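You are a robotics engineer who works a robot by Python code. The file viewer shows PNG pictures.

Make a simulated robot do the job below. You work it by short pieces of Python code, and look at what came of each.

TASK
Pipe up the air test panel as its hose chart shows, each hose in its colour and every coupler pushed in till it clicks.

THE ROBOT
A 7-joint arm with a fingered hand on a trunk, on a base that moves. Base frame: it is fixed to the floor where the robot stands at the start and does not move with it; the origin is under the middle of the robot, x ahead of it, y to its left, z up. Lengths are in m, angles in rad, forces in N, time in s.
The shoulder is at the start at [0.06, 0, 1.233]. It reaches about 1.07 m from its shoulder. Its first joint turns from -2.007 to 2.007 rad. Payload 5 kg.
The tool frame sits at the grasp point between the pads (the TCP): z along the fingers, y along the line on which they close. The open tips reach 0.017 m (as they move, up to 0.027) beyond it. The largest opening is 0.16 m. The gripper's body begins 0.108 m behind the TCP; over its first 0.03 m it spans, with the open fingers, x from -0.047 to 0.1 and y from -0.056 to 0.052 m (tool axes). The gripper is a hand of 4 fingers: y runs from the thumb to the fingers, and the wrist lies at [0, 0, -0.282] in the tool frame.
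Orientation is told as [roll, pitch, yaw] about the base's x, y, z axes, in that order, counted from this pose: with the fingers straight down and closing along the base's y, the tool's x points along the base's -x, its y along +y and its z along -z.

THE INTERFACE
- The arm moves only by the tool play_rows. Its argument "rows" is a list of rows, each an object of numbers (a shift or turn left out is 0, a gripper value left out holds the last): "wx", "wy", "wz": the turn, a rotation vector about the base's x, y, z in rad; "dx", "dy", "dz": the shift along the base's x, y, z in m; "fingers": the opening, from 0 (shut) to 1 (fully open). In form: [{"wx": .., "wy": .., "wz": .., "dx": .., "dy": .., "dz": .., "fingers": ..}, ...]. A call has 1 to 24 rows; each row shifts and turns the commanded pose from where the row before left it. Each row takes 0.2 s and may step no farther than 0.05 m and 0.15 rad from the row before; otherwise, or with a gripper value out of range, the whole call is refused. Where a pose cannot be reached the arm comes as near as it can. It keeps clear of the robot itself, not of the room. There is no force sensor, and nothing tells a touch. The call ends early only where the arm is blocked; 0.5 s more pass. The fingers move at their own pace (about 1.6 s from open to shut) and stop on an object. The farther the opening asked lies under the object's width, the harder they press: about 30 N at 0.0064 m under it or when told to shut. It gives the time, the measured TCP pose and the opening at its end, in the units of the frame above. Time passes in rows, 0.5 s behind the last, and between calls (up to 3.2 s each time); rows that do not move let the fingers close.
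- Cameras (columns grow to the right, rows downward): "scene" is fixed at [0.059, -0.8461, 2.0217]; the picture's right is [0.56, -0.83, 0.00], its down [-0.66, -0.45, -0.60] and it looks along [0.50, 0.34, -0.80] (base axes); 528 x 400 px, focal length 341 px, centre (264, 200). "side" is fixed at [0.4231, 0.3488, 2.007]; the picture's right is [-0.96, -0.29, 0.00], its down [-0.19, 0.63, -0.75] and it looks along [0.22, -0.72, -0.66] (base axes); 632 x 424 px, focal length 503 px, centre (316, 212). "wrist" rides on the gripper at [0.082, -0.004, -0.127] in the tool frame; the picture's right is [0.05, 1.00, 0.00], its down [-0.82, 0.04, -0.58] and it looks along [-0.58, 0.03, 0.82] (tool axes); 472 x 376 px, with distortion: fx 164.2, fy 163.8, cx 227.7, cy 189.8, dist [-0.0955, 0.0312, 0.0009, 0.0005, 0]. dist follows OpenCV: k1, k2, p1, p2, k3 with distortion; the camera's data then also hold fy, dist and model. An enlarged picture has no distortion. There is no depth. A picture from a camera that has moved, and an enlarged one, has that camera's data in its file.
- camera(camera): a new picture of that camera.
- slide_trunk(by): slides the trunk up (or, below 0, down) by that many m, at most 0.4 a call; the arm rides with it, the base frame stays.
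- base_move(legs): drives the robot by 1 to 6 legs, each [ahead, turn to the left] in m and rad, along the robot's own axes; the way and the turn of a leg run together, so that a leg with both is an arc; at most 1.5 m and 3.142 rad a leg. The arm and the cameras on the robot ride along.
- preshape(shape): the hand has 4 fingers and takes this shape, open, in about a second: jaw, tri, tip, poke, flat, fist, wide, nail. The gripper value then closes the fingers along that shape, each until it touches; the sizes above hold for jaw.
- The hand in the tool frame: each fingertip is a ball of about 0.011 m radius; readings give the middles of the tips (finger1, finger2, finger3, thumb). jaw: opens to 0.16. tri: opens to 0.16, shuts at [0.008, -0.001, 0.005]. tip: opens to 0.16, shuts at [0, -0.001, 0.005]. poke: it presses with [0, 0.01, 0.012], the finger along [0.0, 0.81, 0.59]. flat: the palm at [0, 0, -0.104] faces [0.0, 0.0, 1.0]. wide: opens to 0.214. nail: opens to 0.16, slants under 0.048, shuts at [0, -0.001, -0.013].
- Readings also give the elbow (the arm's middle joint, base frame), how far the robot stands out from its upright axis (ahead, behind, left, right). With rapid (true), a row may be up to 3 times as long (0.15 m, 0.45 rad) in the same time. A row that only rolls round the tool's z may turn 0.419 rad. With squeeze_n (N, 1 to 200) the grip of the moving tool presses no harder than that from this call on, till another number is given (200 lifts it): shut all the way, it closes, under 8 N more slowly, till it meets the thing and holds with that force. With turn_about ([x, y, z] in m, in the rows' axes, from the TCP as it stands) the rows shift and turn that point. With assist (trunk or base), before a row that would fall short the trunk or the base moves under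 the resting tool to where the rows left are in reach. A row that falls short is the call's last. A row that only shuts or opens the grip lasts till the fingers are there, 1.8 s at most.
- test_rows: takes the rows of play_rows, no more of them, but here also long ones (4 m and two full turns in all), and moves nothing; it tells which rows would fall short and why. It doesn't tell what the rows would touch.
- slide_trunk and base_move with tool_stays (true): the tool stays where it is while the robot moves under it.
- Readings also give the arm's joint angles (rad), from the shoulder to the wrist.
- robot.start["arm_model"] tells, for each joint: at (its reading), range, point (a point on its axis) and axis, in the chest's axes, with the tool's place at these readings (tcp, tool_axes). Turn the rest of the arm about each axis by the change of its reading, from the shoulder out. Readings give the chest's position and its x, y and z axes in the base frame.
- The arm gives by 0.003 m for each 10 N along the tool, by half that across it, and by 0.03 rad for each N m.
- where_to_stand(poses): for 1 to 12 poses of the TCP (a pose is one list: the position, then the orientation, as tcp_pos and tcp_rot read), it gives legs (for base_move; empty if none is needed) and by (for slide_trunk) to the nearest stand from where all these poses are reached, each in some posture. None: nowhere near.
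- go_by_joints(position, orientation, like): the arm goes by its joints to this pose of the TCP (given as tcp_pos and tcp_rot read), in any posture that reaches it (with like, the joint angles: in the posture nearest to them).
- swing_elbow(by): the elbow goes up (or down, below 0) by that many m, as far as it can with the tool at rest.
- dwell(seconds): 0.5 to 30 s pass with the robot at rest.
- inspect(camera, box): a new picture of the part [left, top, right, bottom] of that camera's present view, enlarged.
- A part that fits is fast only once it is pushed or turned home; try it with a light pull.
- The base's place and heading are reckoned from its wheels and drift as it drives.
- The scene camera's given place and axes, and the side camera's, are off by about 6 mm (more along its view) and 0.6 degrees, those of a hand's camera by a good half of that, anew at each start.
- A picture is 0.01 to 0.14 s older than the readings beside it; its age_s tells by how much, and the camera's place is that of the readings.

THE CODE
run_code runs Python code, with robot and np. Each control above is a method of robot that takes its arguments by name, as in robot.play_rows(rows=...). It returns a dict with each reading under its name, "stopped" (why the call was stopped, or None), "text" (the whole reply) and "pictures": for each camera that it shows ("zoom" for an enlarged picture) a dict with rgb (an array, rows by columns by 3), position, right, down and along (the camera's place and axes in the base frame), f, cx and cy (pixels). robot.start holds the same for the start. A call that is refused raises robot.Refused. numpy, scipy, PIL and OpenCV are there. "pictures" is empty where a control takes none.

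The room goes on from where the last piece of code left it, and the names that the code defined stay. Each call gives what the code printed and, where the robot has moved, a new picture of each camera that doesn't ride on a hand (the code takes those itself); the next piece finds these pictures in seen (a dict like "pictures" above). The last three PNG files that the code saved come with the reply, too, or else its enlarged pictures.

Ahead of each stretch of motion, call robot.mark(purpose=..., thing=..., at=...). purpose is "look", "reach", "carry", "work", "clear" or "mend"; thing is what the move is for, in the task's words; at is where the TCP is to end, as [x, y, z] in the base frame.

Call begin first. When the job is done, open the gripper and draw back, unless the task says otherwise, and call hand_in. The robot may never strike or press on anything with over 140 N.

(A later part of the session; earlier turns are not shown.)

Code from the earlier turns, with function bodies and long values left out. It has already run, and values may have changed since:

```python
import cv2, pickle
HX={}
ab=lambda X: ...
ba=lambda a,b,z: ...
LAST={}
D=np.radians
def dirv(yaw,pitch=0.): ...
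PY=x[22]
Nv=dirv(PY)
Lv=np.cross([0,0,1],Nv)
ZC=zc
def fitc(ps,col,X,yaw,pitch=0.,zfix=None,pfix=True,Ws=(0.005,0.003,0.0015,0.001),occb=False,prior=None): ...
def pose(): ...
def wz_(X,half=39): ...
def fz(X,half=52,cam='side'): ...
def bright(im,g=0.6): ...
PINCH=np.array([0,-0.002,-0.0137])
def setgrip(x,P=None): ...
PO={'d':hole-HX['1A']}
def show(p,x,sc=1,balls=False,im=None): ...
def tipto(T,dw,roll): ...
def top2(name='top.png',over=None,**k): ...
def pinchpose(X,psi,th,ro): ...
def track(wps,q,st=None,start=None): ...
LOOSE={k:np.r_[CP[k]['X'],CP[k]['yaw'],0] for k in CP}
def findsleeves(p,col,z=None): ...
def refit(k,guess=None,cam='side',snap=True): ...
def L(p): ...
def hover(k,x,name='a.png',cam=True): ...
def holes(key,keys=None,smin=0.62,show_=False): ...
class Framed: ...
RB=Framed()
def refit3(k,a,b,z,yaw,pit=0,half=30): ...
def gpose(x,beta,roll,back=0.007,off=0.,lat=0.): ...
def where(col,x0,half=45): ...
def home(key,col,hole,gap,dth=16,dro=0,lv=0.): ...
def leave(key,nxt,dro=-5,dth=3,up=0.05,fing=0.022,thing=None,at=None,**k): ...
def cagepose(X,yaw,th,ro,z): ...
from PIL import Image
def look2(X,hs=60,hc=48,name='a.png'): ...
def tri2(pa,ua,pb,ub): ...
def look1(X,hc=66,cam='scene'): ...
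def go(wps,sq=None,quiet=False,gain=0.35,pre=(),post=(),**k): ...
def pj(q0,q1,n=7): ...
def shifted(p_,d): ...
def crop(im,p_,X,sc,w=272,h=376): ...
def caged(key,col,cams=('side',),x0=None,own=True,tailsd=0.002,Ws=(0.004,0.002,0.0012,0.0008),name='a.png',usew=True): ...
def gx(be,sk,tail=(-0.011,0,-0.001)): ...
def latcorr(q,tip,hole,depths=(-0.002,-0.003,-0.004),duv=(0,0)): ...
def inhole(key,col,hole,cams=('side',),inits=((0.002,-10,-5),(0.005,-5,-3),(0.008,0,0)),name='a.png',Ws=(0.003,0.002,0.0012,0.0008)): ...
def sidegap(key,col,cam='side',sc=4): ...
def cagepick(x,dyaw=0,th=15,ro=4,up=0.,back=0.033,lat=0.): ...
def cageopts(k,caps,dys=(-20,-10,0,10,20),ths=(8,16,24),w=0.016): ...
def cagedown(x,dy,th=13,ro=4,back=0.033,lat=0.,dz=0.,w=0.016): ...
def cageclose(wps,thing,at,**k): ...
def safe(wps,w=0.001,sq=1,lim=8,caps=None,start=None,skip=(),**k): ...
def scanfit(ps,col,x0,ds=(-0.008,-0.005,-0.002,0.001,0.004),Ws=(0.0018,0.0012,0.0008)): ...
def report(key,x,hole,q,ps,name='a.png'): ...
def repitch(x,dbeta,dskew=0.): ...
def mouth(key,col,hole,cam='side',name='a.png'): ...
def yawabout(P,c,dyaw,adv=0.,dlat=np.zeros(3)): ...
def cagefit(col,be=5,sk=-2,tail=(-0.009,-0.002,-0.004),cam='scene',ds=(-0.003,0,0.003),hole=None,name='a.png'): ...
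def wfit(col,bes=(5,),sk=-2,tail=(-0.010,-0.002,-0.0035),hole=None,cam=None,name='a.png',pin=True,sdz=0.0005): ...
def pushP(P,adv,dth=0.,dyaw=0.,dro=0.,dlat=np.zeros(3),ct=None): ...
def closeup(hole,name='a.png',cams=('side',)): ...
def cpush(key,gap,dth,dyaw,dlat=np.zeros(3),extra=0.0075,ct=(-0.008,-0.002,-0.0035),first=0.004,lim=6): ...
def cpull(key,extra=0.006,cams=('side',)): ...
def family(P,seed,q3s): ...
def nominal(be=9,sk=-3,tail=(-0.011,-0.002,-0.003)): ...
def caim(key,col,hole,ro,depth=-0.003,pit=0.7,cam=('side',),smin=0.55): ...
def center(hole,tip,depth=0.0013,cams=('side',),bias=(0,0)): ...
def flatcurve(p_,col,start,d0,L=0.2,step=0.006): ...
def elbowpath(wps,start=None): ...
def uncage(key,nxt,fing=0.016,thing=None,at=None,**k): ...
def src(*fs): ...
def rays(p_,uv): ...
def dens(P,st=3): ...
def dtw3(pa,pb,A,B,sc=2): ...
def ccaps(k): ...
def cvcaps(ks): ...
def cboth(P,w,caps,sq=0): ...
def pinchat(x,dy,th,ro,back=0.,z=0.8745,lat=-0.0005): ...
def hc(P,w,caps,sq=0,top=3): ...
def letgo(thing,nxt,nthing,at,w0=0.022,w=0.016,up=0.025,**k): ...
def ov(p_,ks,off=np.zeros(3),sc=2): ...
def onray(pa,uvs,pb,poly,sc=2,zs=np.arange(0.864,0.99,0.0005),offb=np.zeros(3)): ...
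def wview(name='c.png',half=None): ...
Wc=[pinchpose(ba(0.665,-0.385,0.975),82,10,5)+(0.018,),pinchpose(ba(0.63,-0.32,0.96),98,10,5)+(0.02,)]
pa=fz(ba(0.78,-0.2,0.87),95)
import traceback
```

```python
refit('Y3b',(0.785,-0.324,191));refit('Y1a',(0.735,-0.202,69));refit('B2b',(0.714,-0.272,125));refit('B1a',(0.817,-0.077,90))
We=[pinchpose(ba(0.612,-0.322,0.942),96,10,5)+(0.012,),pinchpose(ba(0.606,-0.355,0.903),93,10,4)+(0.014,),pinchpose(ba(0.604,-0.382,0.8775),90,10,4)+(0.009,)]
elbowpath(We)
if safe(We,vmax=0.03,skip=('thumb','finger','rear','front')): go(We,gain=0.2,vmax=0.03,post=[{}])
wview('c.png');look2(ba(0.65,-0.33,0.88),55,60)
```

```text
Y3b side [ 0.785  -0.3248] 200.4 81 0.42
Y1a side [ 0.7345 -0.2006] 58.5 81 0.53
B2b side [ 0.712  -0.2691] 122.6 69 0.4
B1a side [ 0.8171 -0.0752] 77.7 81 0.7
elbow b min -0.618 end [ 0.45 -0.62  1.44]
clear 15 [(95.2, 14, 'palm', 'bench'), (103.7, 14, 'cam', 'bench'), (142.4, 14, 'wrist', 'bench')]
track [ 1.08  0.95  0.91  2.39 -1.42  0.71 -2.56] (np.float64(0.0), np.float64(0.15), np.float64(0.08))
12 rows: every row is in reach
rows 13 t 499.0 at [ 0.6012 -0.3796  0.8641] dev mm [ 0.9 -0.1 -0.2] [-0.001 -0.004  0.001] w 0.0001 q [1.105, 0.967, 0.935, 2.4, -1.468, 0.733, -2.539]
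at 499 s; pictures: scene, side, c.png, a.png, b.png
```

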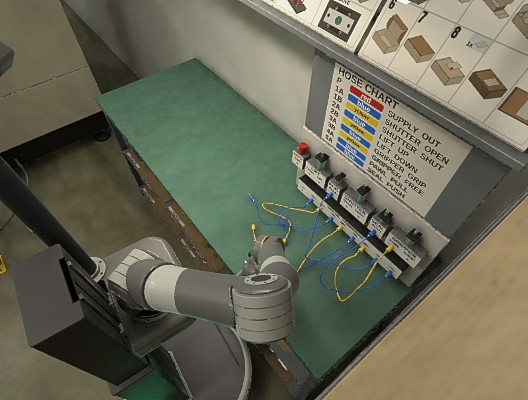

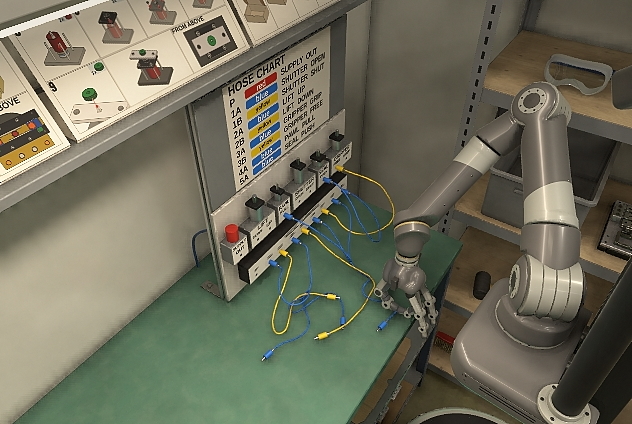

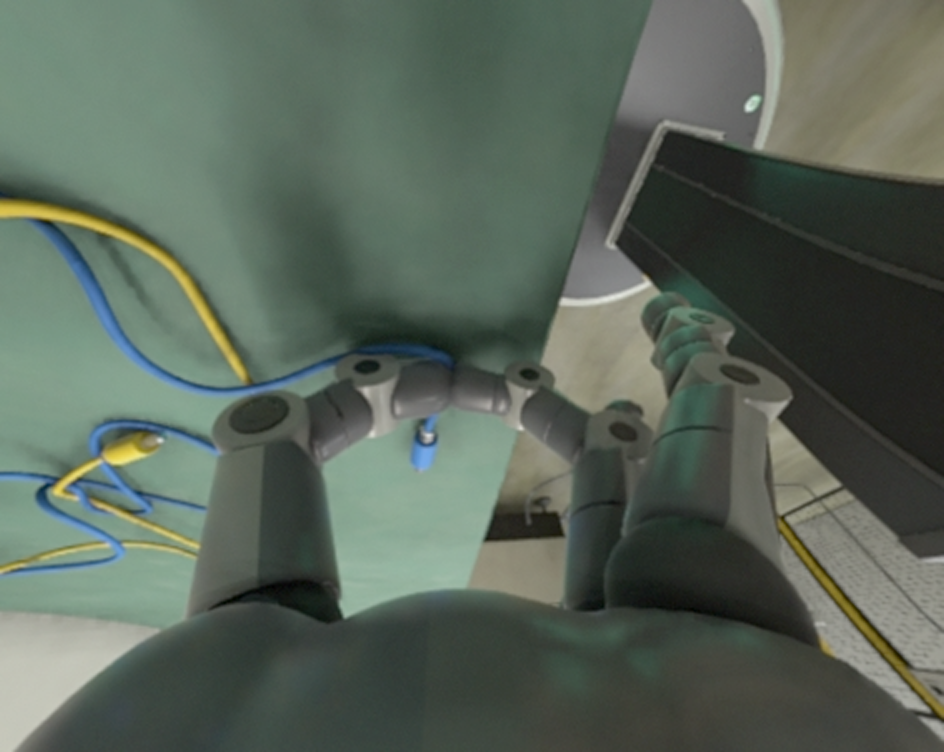

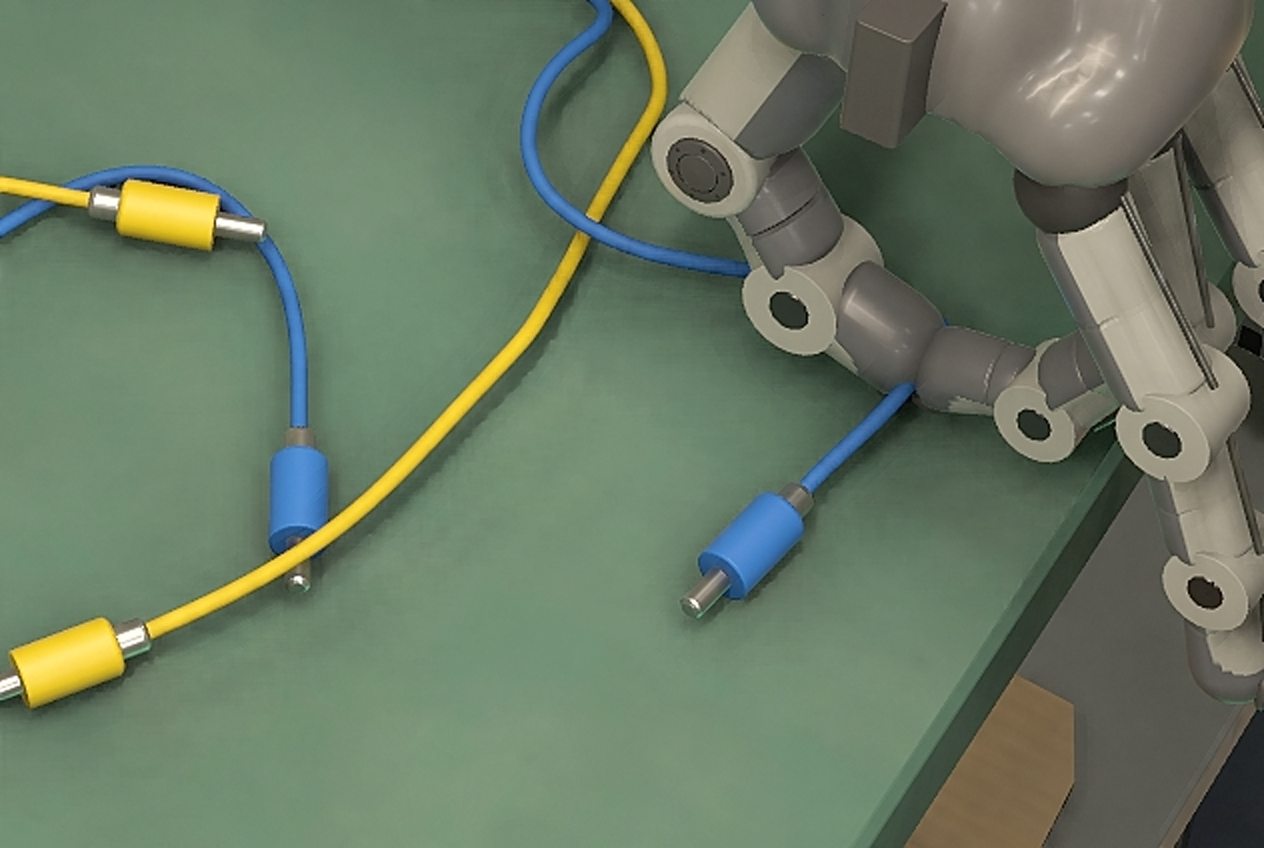

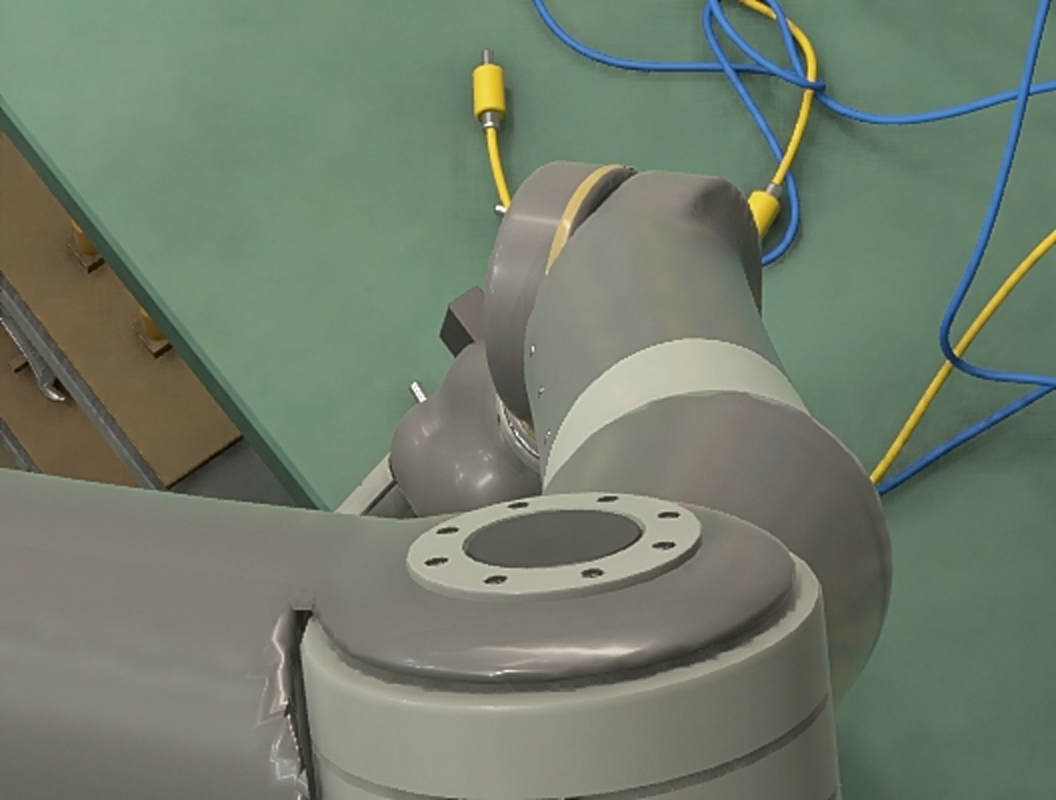

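```python
refit('B3b',(0.62,-0.31,85));x=LOOSE['B3b'].copy();x[:3]+=PO['d'];x,im=hover('B3b',x)
p,R=pose();print(ab(p+R@PINCH))
T=cagepick(x,0,11,4,back=0.031);RB.mark(purpose='reach',thing='tail of the blue 3A coupler',at=L(T[0]))
T1=cagepick(x,2,11,4,0.001,back=0.037)
go([T1+(0.009,)],pre=[dict(fingers=0.013/0.16,dz=-0.0)],fing=0.013,sq=30,gain=0,post=[{}])
x,im=hover('B3b',x);Image.fromarray(cv2.resize(im,None,fx=2,fy=2)).save('a.png');p,R=pose();print(ab(p+R@PINCH));wview('c.png')
```

```text
B3b side [ 0.6173 -0.3186] 83.2 80 0.34
hover fit [ 0.6158 -0.3168  0.8687] 82.9 75 0.26 shift [-2.8  1.6 -0. ]
[ 0.6042 -0.382   0.8775]
rows 7 t 501.5 at [ 0.6085 -0.3506  0.8622] dev mm [ 0.9  1.1 -0.3] [-0.006 -0.005  0.004] w 0.0126 q [1.038, 0.976, 0.934, 2.412, -1.503, 0.686, -2.334]
Traceback (most recent call last):
  File "code315", line 7, in <module>
    x,im=hover('B3b',x);Image.fromarray(cv2.resize(im,None,fx=2,fy=2)).save('a.png');p,R=pose();print(ab(p+R@PINCH));wview('c.png')
         ~~~~~^^^^^^^^^
  File "code97", line 7, in hover
    col=k[0].lower();q=wz_(x[:3],45);y,n,e=fitc([q],col,x[:3],x[3],zfix=None,prior=lambda y:[(y[2]-(ZC+PO['d'][2]))/0.0007])
                                           ~~~~^^^^^^^^^^^^^^^^^^^^^^^^^^^^^^^^^^^^^^^^^^^^^^^^^^^^^^^^^^^^^^^^^^^^^^^^^^^^^
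  File "code28", line 18, in fitc
    e=np.concatenate([eres(p,x[:3],dirv(x[3],x[4]),E,Nn) for p,E,Nn in ob if len(E)])
ValueError: need at least one array to concatenate
at 501 s; pictures: scene, side, 2628_zoom.png, 2630_zoom.png, 2634_zoom.png
```

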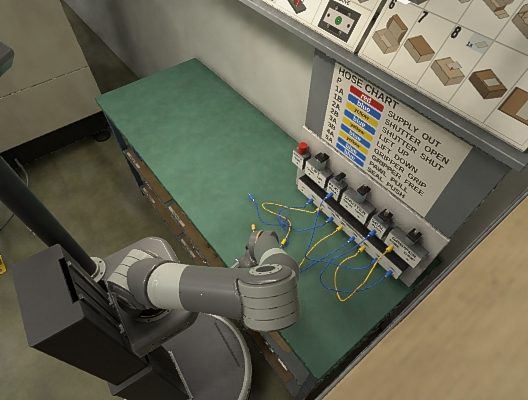

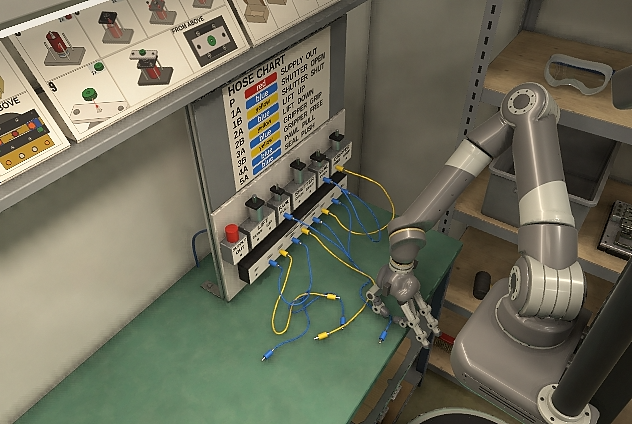

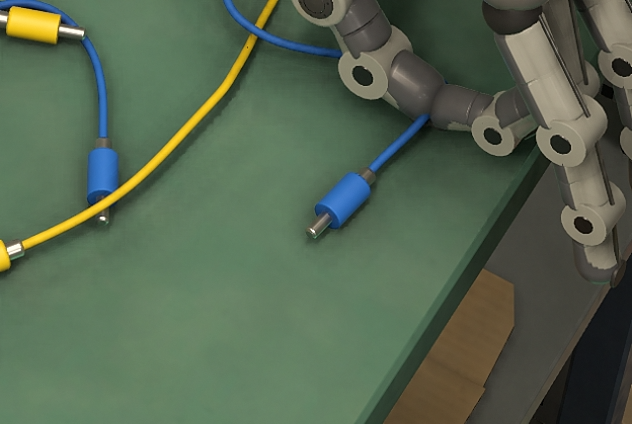

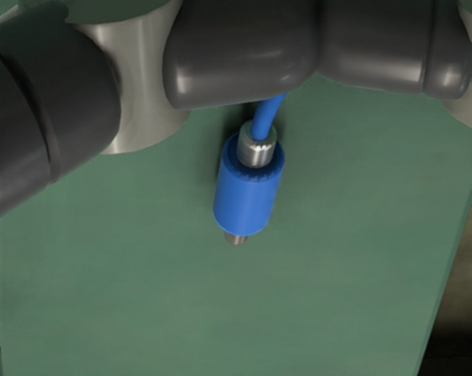

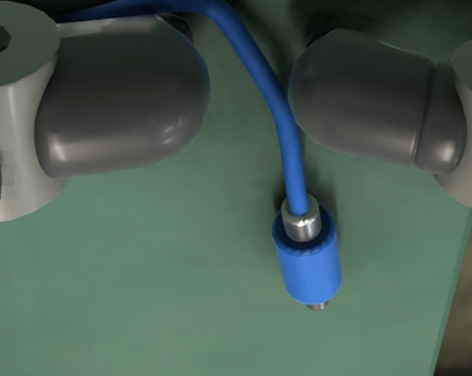

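```python
refit('B3b',(0.60,-0.295,98));x=LOOSE['B3b'].copy();x[:3]+=PO['d'];x,im=hover('B3b',x)
p,R=pose();print(ab(p+R@PINCH));wview('c.png');look2(ba(0.63,-0.33,0.88),45,60)
```

```text
B3b side [ 0.5997 -0.2906] 97.5 80 0.39
hover fit [ 0.599  -0.2868  0.8683] 96.0 74 0.3 shift [-2.   3.5 -0.5]
[ 0.6112 -0.3535  0.8755]
at 501 s; pictures: c.png, a.png, b.png
```

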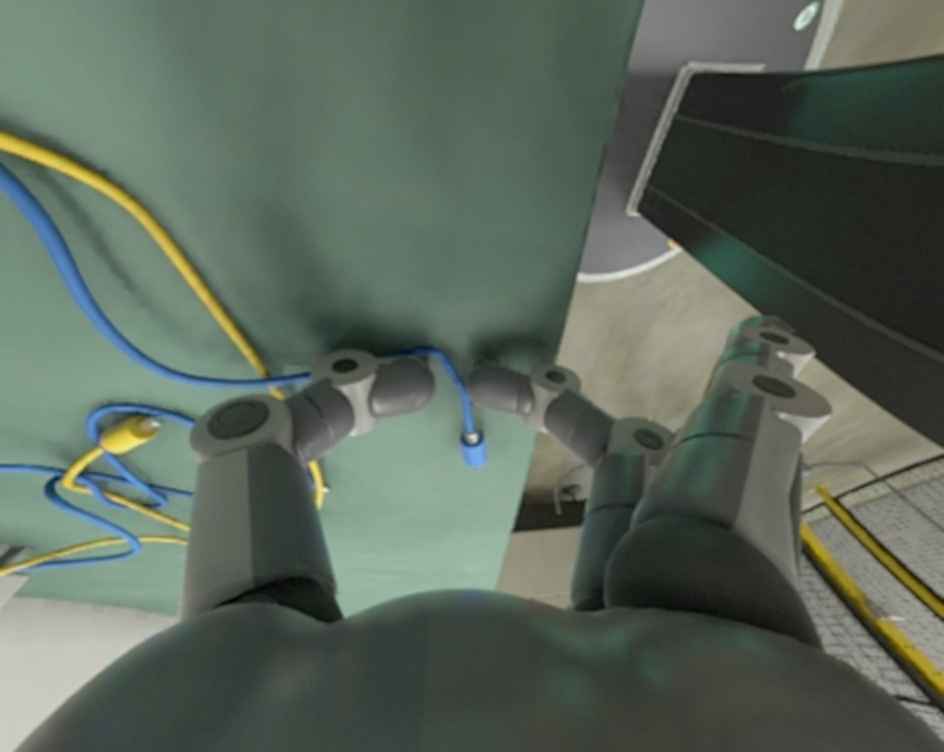

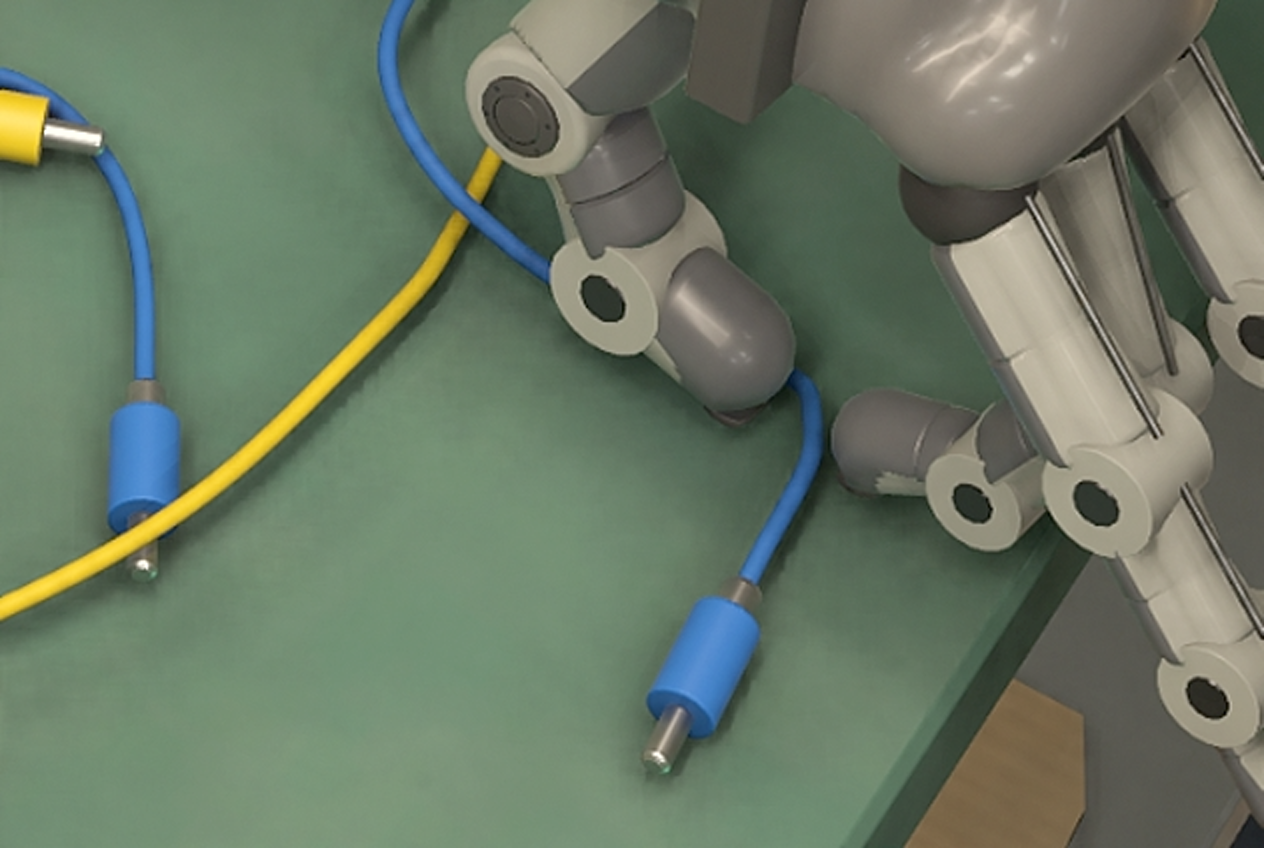

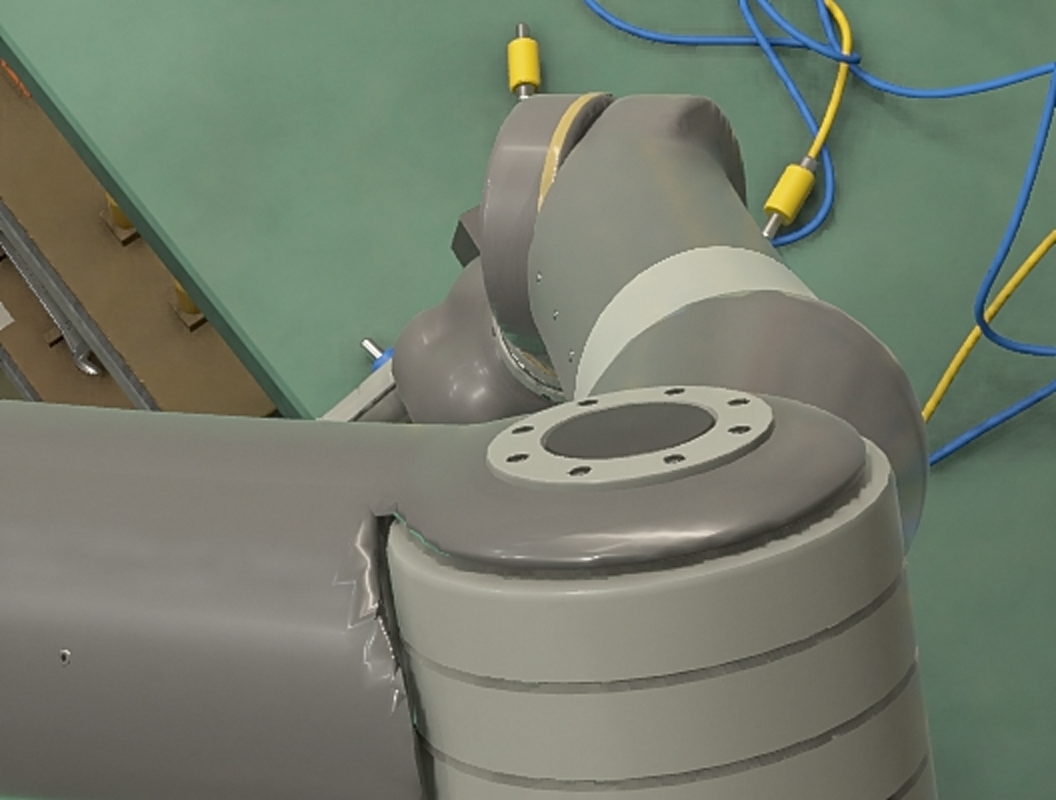

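```python
p,R=pose()
T0=pinchpose(ba(0.609,-0.353,0.8815),87,11,1)
T1=cagepick(x,0,11,1,0.006,back=0.036)
RB.mark(purpose='reach',thing='tail of the blue 3A coupler',at=L(cagepick(x,0,11,4,back=0.031)[0]))
print(track([T0,T1],np.array(LAST['joint angles']),start=pose()))
go([T0+(0.006,),T1+(0.009,)],fing=0.017,gain=0,post=[{}])
refit('B3b');x=LOOSE['B3b'].copy();x[:3]+=PO['d'];x,im=hover('B3b',x)
p,R=pose();print(ab(p+R@PINCH));wview('c.png');Image.fromarray(cv2.resize(im,None,fx=2,fy=2)).save('a.png')
```

```text
(array([ 0.94  ,  0.9196,  0.9076,  2.4527, -1.5055,  0.6084, -2.3833]), np.float64(0.0), np.float64(0.11), np.float64(0.05))
rows 7 t 502.9 at [ 0.6003 -0.3203  0.8671] dev mm [ 1.2  0.2 -1.2] [-0.005 -0.004 -0.003] w 0.0159 q [0.974, 0.965, 0.946, 2.461, -1.587, 0.665, -2.349]
B3b side [ 0.5987 -0.2902] 97.1 80 0.28
hover fit [ 0.5965 -0.2869  0.8697] 96.8 76 0.3 shift [-3.4  3.   0.9]
[ 0.6028 -0.3226  0.8805]
at 503 s; pictures: scene, side, c.png, a.png
```

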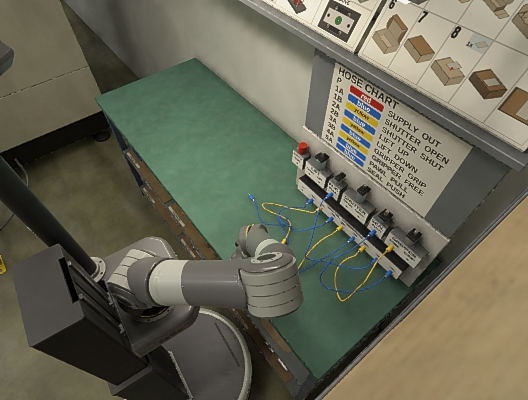

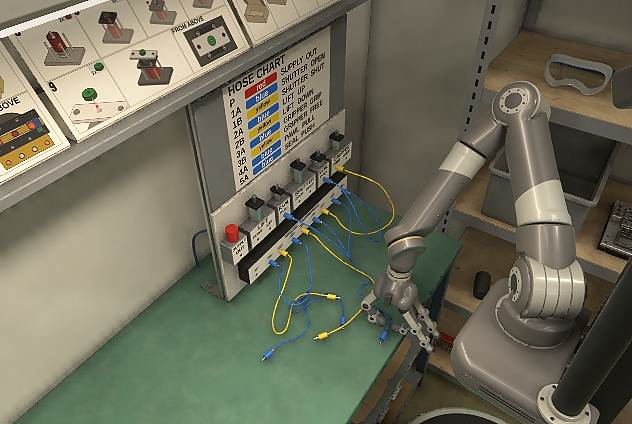

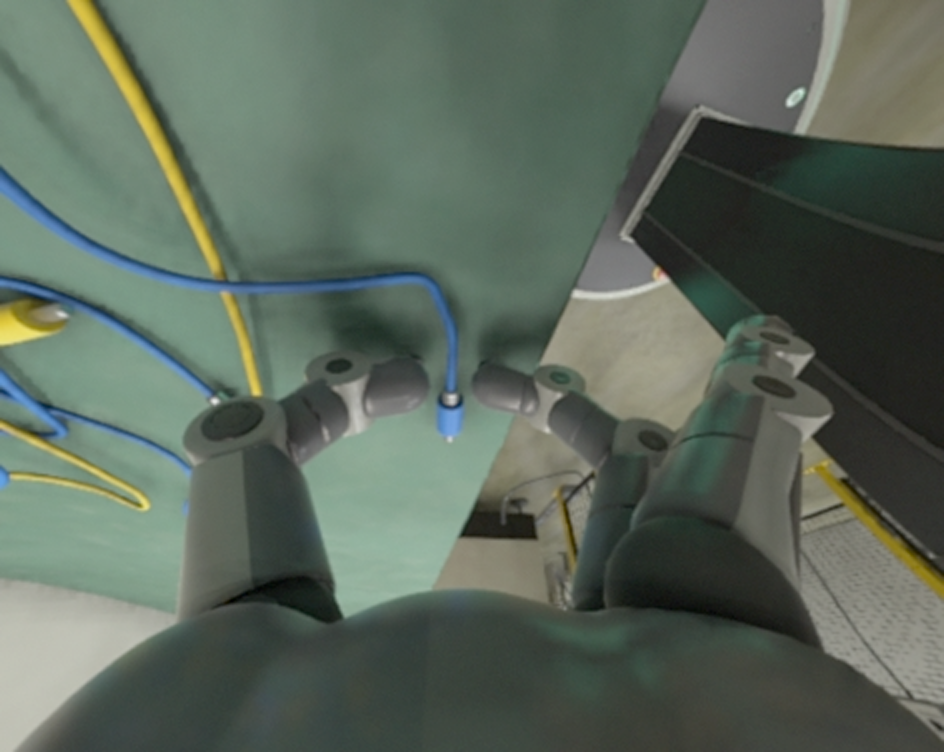

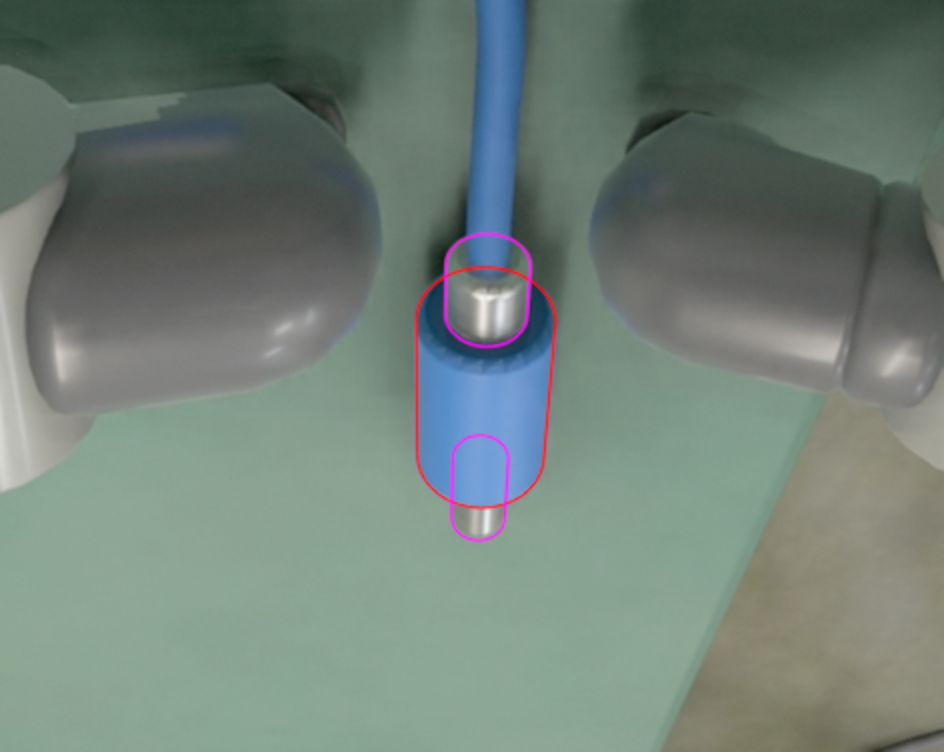

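```python
x[:3]+=-0.0006*Lv
go([cagepick(x,0,12,4,0,0.031)+(0.004,)],gain=0,post=[{}],fing=0.016)
p,R=pose();q=wz_(p+R@PINCH,55);Image.fromarray(cv2.resize(bright(show(q,x),.6),None,fx=2,fy=2,interpolation=cv2.INTER_CUBIC)).save('a.png');print(LAST['fingertips'])
nominal(12,-2)
W=[(p+[0,0,0.014],R,0.007),pinchpose(ba(0.65,-0.36,0.935),78,10,5),pinchpose(ba(0.735,-0.50,1.03),35,11,9),pinchpose(ba(0.82,-0.645,1.095),8,13,14),tipto(HX['GRIP']+PO['d']-0.018*Nv,dirv(PY,D(1.5)),D(15))+(0.014,)]
elbowpath(W);print(safe(W,vmax=0.03,skip=('thumb','finger','rear','front')))
```

```text
rows 4 t 504.1 at [ 0.597  -0.3158  0.8613] dev mm [ 0.2 -0.4  0.3] [-0.    -0.003 -0.002] w 0.016 q [0.962, 1.002, 0.944, 2.421, -1.504, 0.714, -2.456]
[[0.0293, 0.1254, -0.0143], [-0.0002, 0.019, -0.0112], [-0.0299, 0.1248, -0.0145], [-0.0009, -0.0198, -0.0145]]
elbow b min -0.638 end [ 0.46 -0.64  1.4 ]
clear 70 [(28.1, 69, 'front', 'PUSH'), (33.0, 69, 'front', 'FREE'), (36.4, 69, 'front', 'seal'), (58.0, 66, 'finger', 'FREE')]
track [ 1.07  1.08  0.99  1.15 -0.92  1.38 -2.32] (np.float64(0.0), np.float64(0.16), np.float64(0.12))
8 rows: every row is in reach
True
at 504 s; pictures: scene, side, a.png
```

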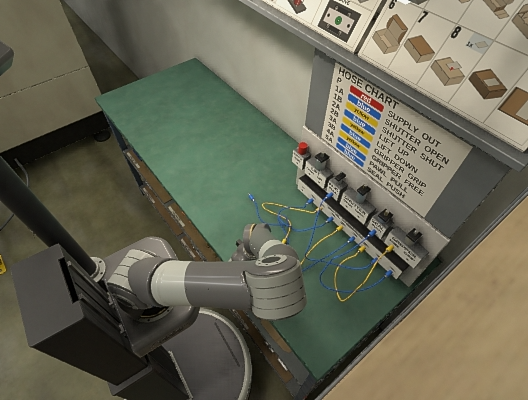

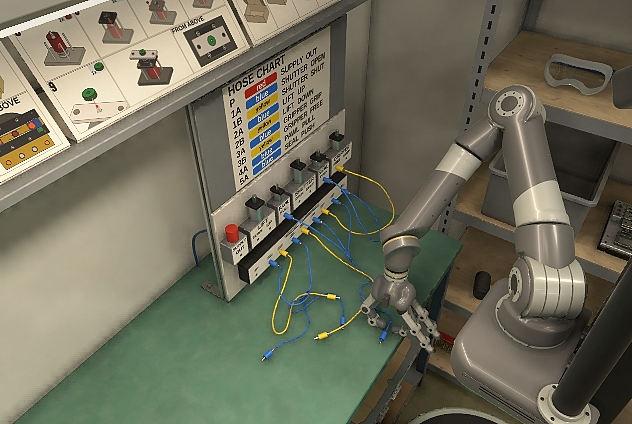

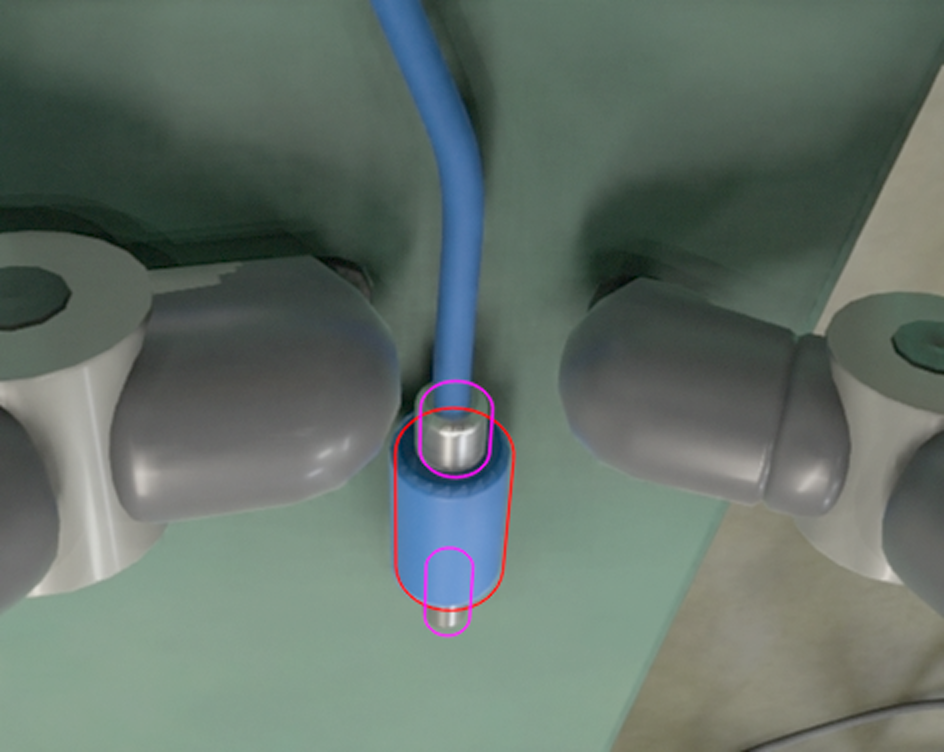

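```python
cageclose(W,'blue hose from 3A to GRIPPER GRIP',W[-1][0],vmax=0.03,post=[{}])
hole=holes('GRIP','self');x,tip=wfit('b',(4,9,14,19),hole=hole,cam=('side',),tail=(-0.011,-0.002,-0.003),sdz=0.0002,name='b.png')
top2(a0=0.55,a1=1.0,b0=-0.78,b1=0.0,res=0.0008)
```

```text
rows 26 t 511.7 at [ 0.8955 -0.685   1.0595] dev mm [-0.5 -1.2  0.2] [-0.002  0.004  0.002] w 0.0001 q [1.073, 1.082, 1.005, 1.161, -0.934, 1.386, -2.32]
[[0.0301, 0.0935, 0.0042], [-0.0002, 0.0073, -0.0094], [-0.0298, 0.1066, -0.0004], [0.0006, -0.013, -0.0119]]
holes [('SHUT', 0.04), ('GRIP', 0.99)] err 0.01 off [ 1.6  1.5 -0.8]
4 -> 2.3 {'s': (32, 0.4), 'p': (21, 1.7), 't': (3, 2.7)}
9 -> 9.3 {'s': (33, 0.3), 'p': (28, 0.5), 't': (5, 2.4)}
14 -> 9.5 {'s': (34, 0.4), 'p': (25, 0.4), 't': (6, 2.9)}
19 -> 20.3 {'s': (51, 0.8), 'p': (2, 4.2), 't': (5, 3.2)}
tail [-12.4  -2.   -3. ] beta 9.3 skew -0.7 | yaw 0.6 pitch 4.4 tip from hole [-17.1  -1.1   1.5]
at 512 s; pictures: scene, side, a.png, b.png, top.png
```

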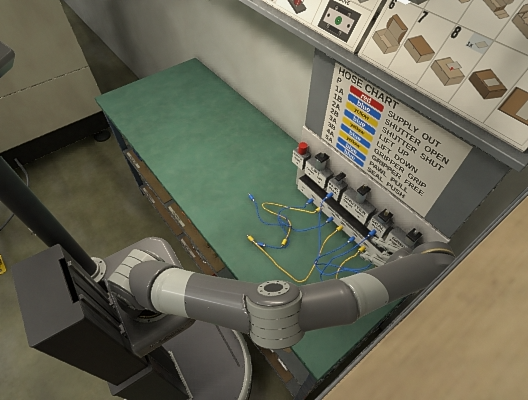

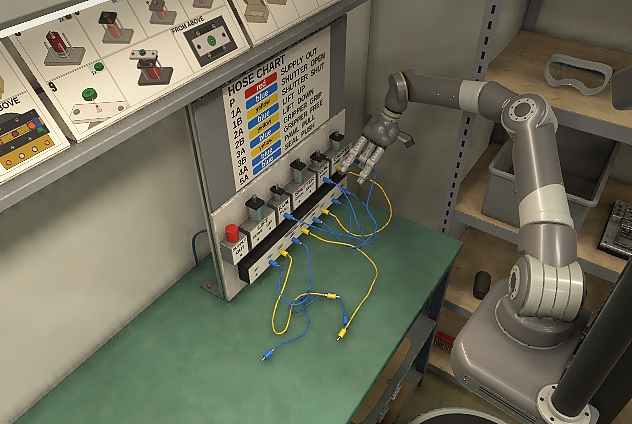

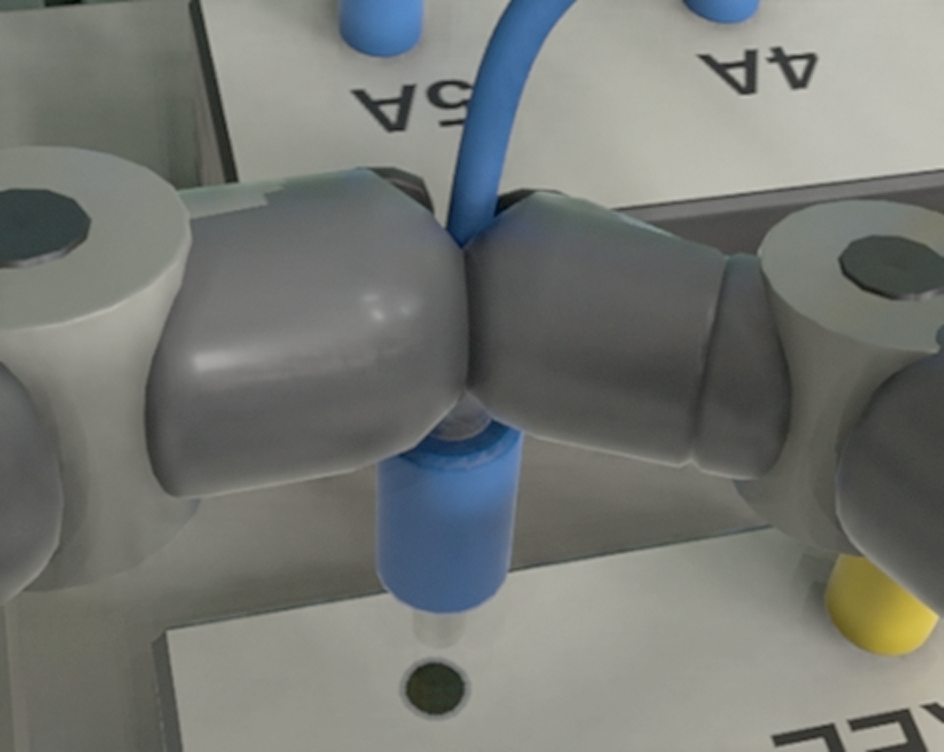

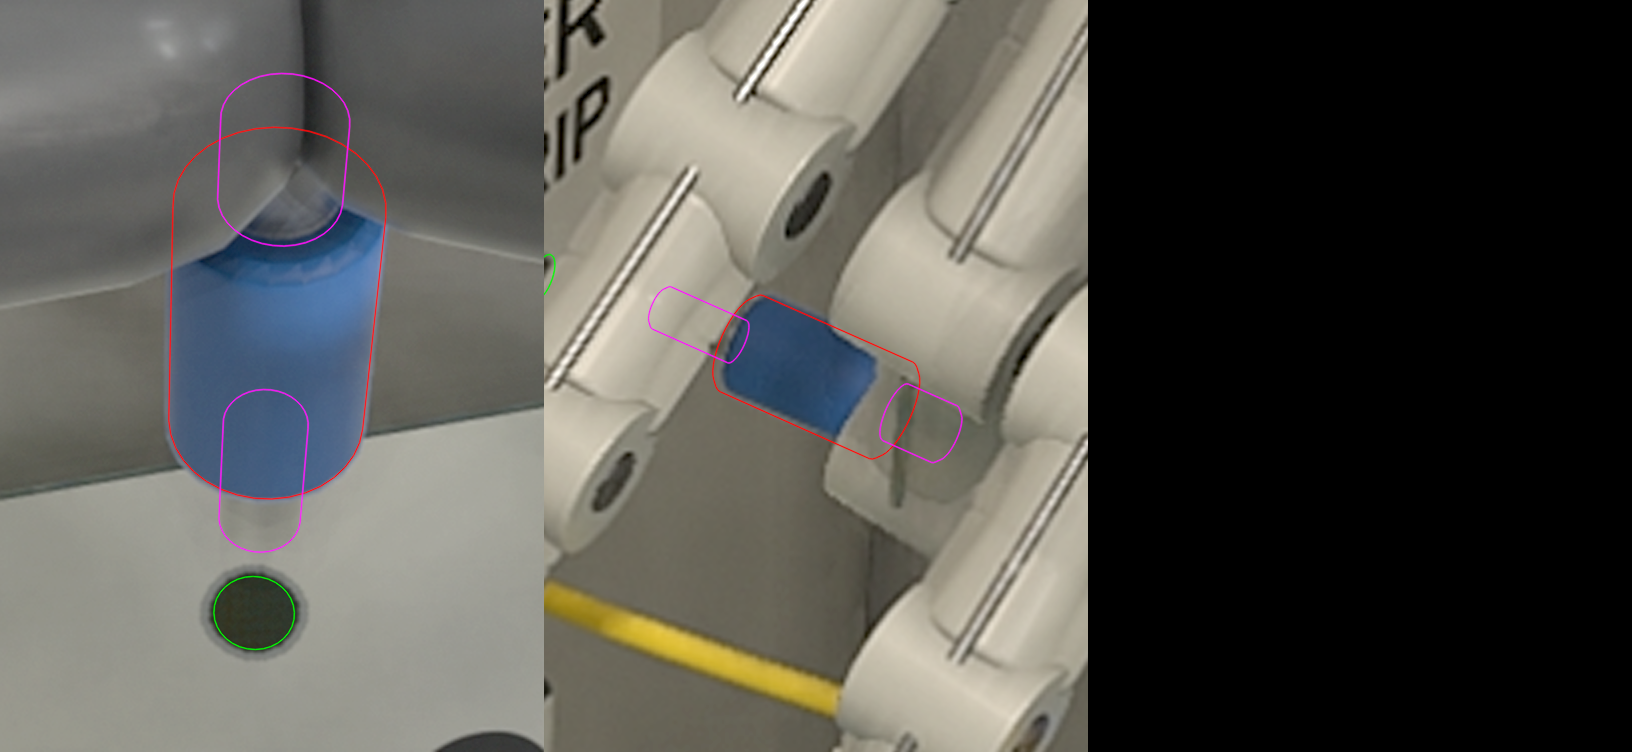

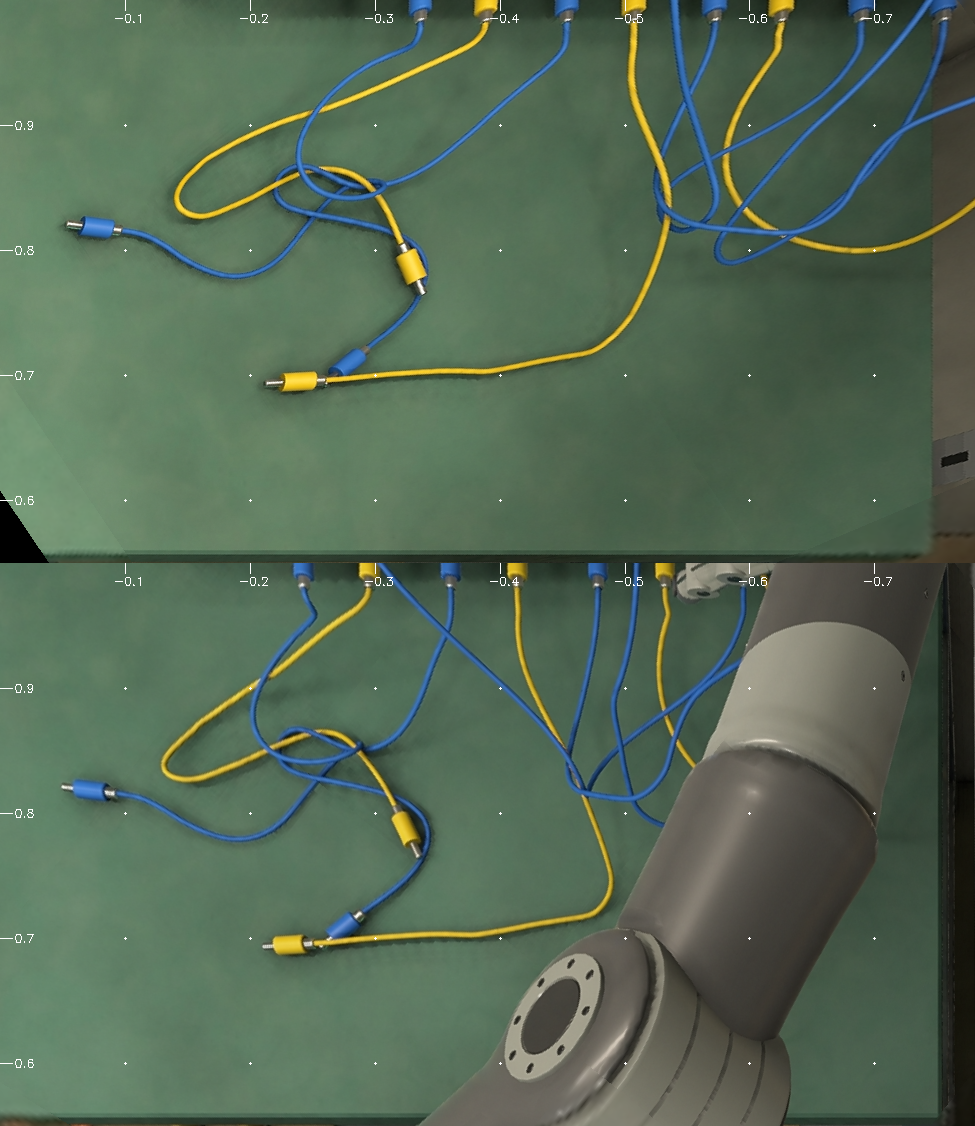

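```python
setgrip(x);x,hole,tip=caim('GRIP','b',hole,15)
```

```text
[(20.3, 'front', 'seal'), (20.5, 'front', 'gripper')]
rows 5 t 512.9 at [ 0.9092 -0.6834  1.0616] dev mm [-0.7 -2.1 -0.9] [-0.003  0.003 -0.004] w 0.0001 q [0.974, 1.105, 0.949, 1.025, -0.969, 1.508, -2.347]
holes [('SHUT', 0.16), ('GRIP', 0.61)] err 0.01 off [ 1.6  2.8 -0.5]
9.304730010035781 -> 8.4 {'s': (54, 0.4), 'p': (31, 0.2), 't': (6, 1.8)}
tail [-11.1  -2.5  -3.9] beta 8.4 skew -0.8 | yaw -0.3 pitch 1.6 tip from hole [-4.4 -2.2  0.8]
at 513 s; pictures: scene, side, a.png
```

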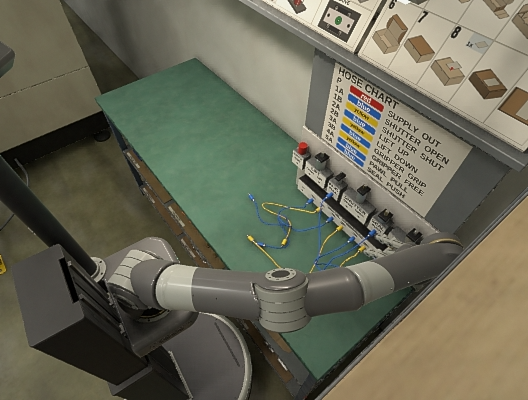

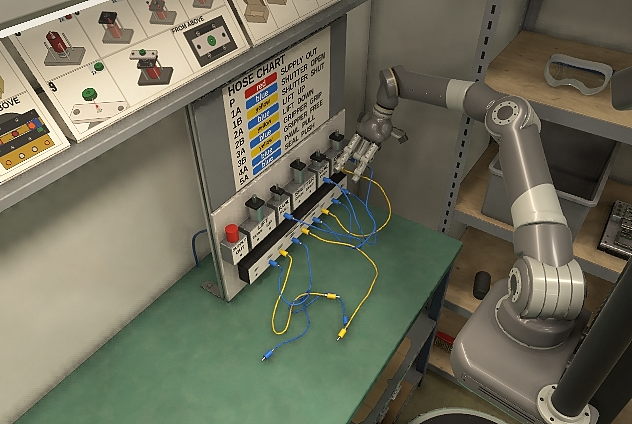

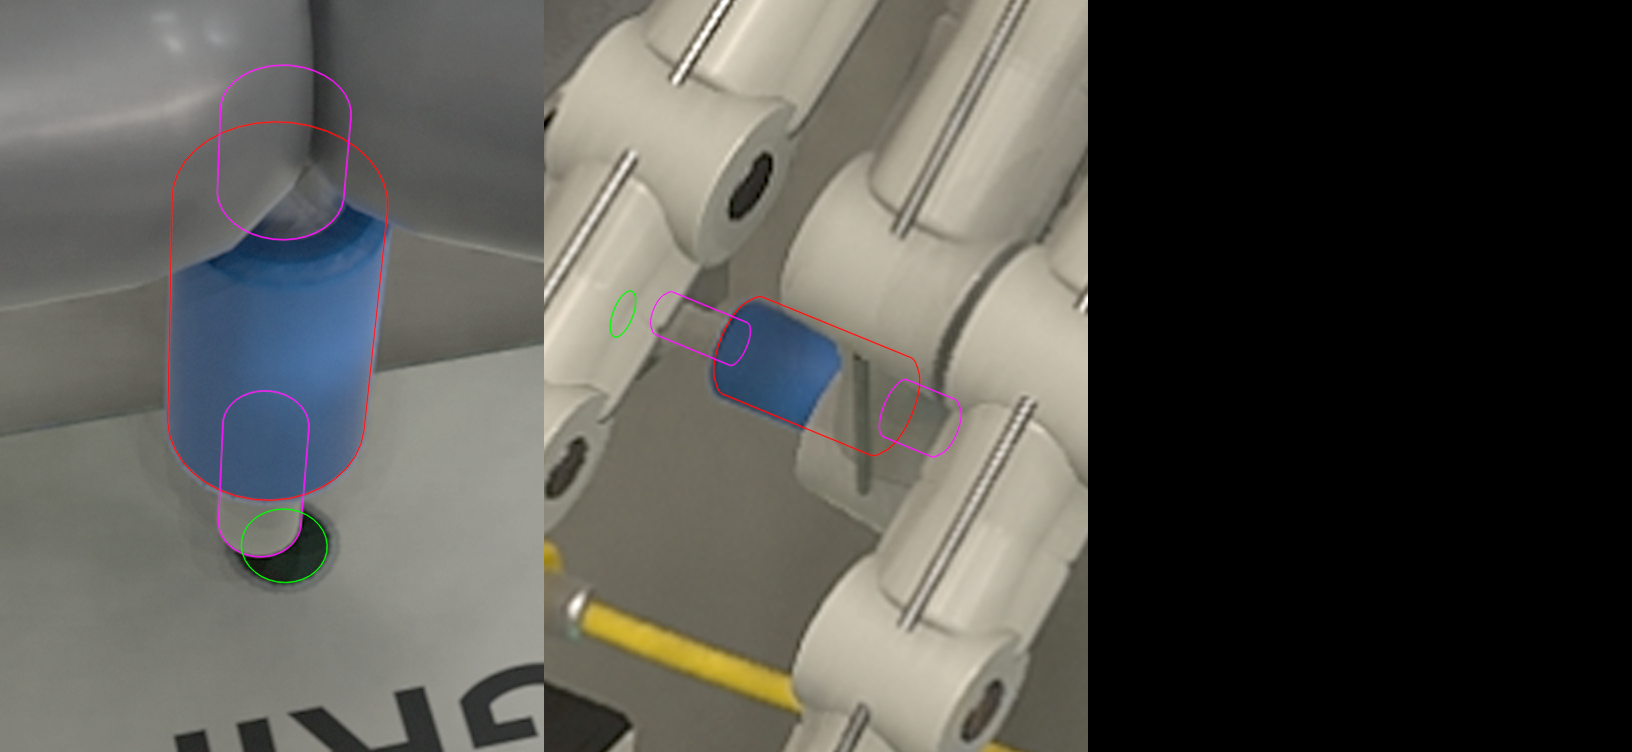

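```python
setgrip(x);center(hole,tip,bias=(0,0.0003))
```

```text
rows 5 t 514.1 at [ 0.9149 -0.6811  1.0611] dev mm [-0.6 -2.2  0.6] [-0.003  0.003 -0.004] w 0.0001 q [0.958, 1.11, 0.946, 1.011, -0.969, 1.511, -2.346]
at 514 s; pictures: scene, side, a.png
```

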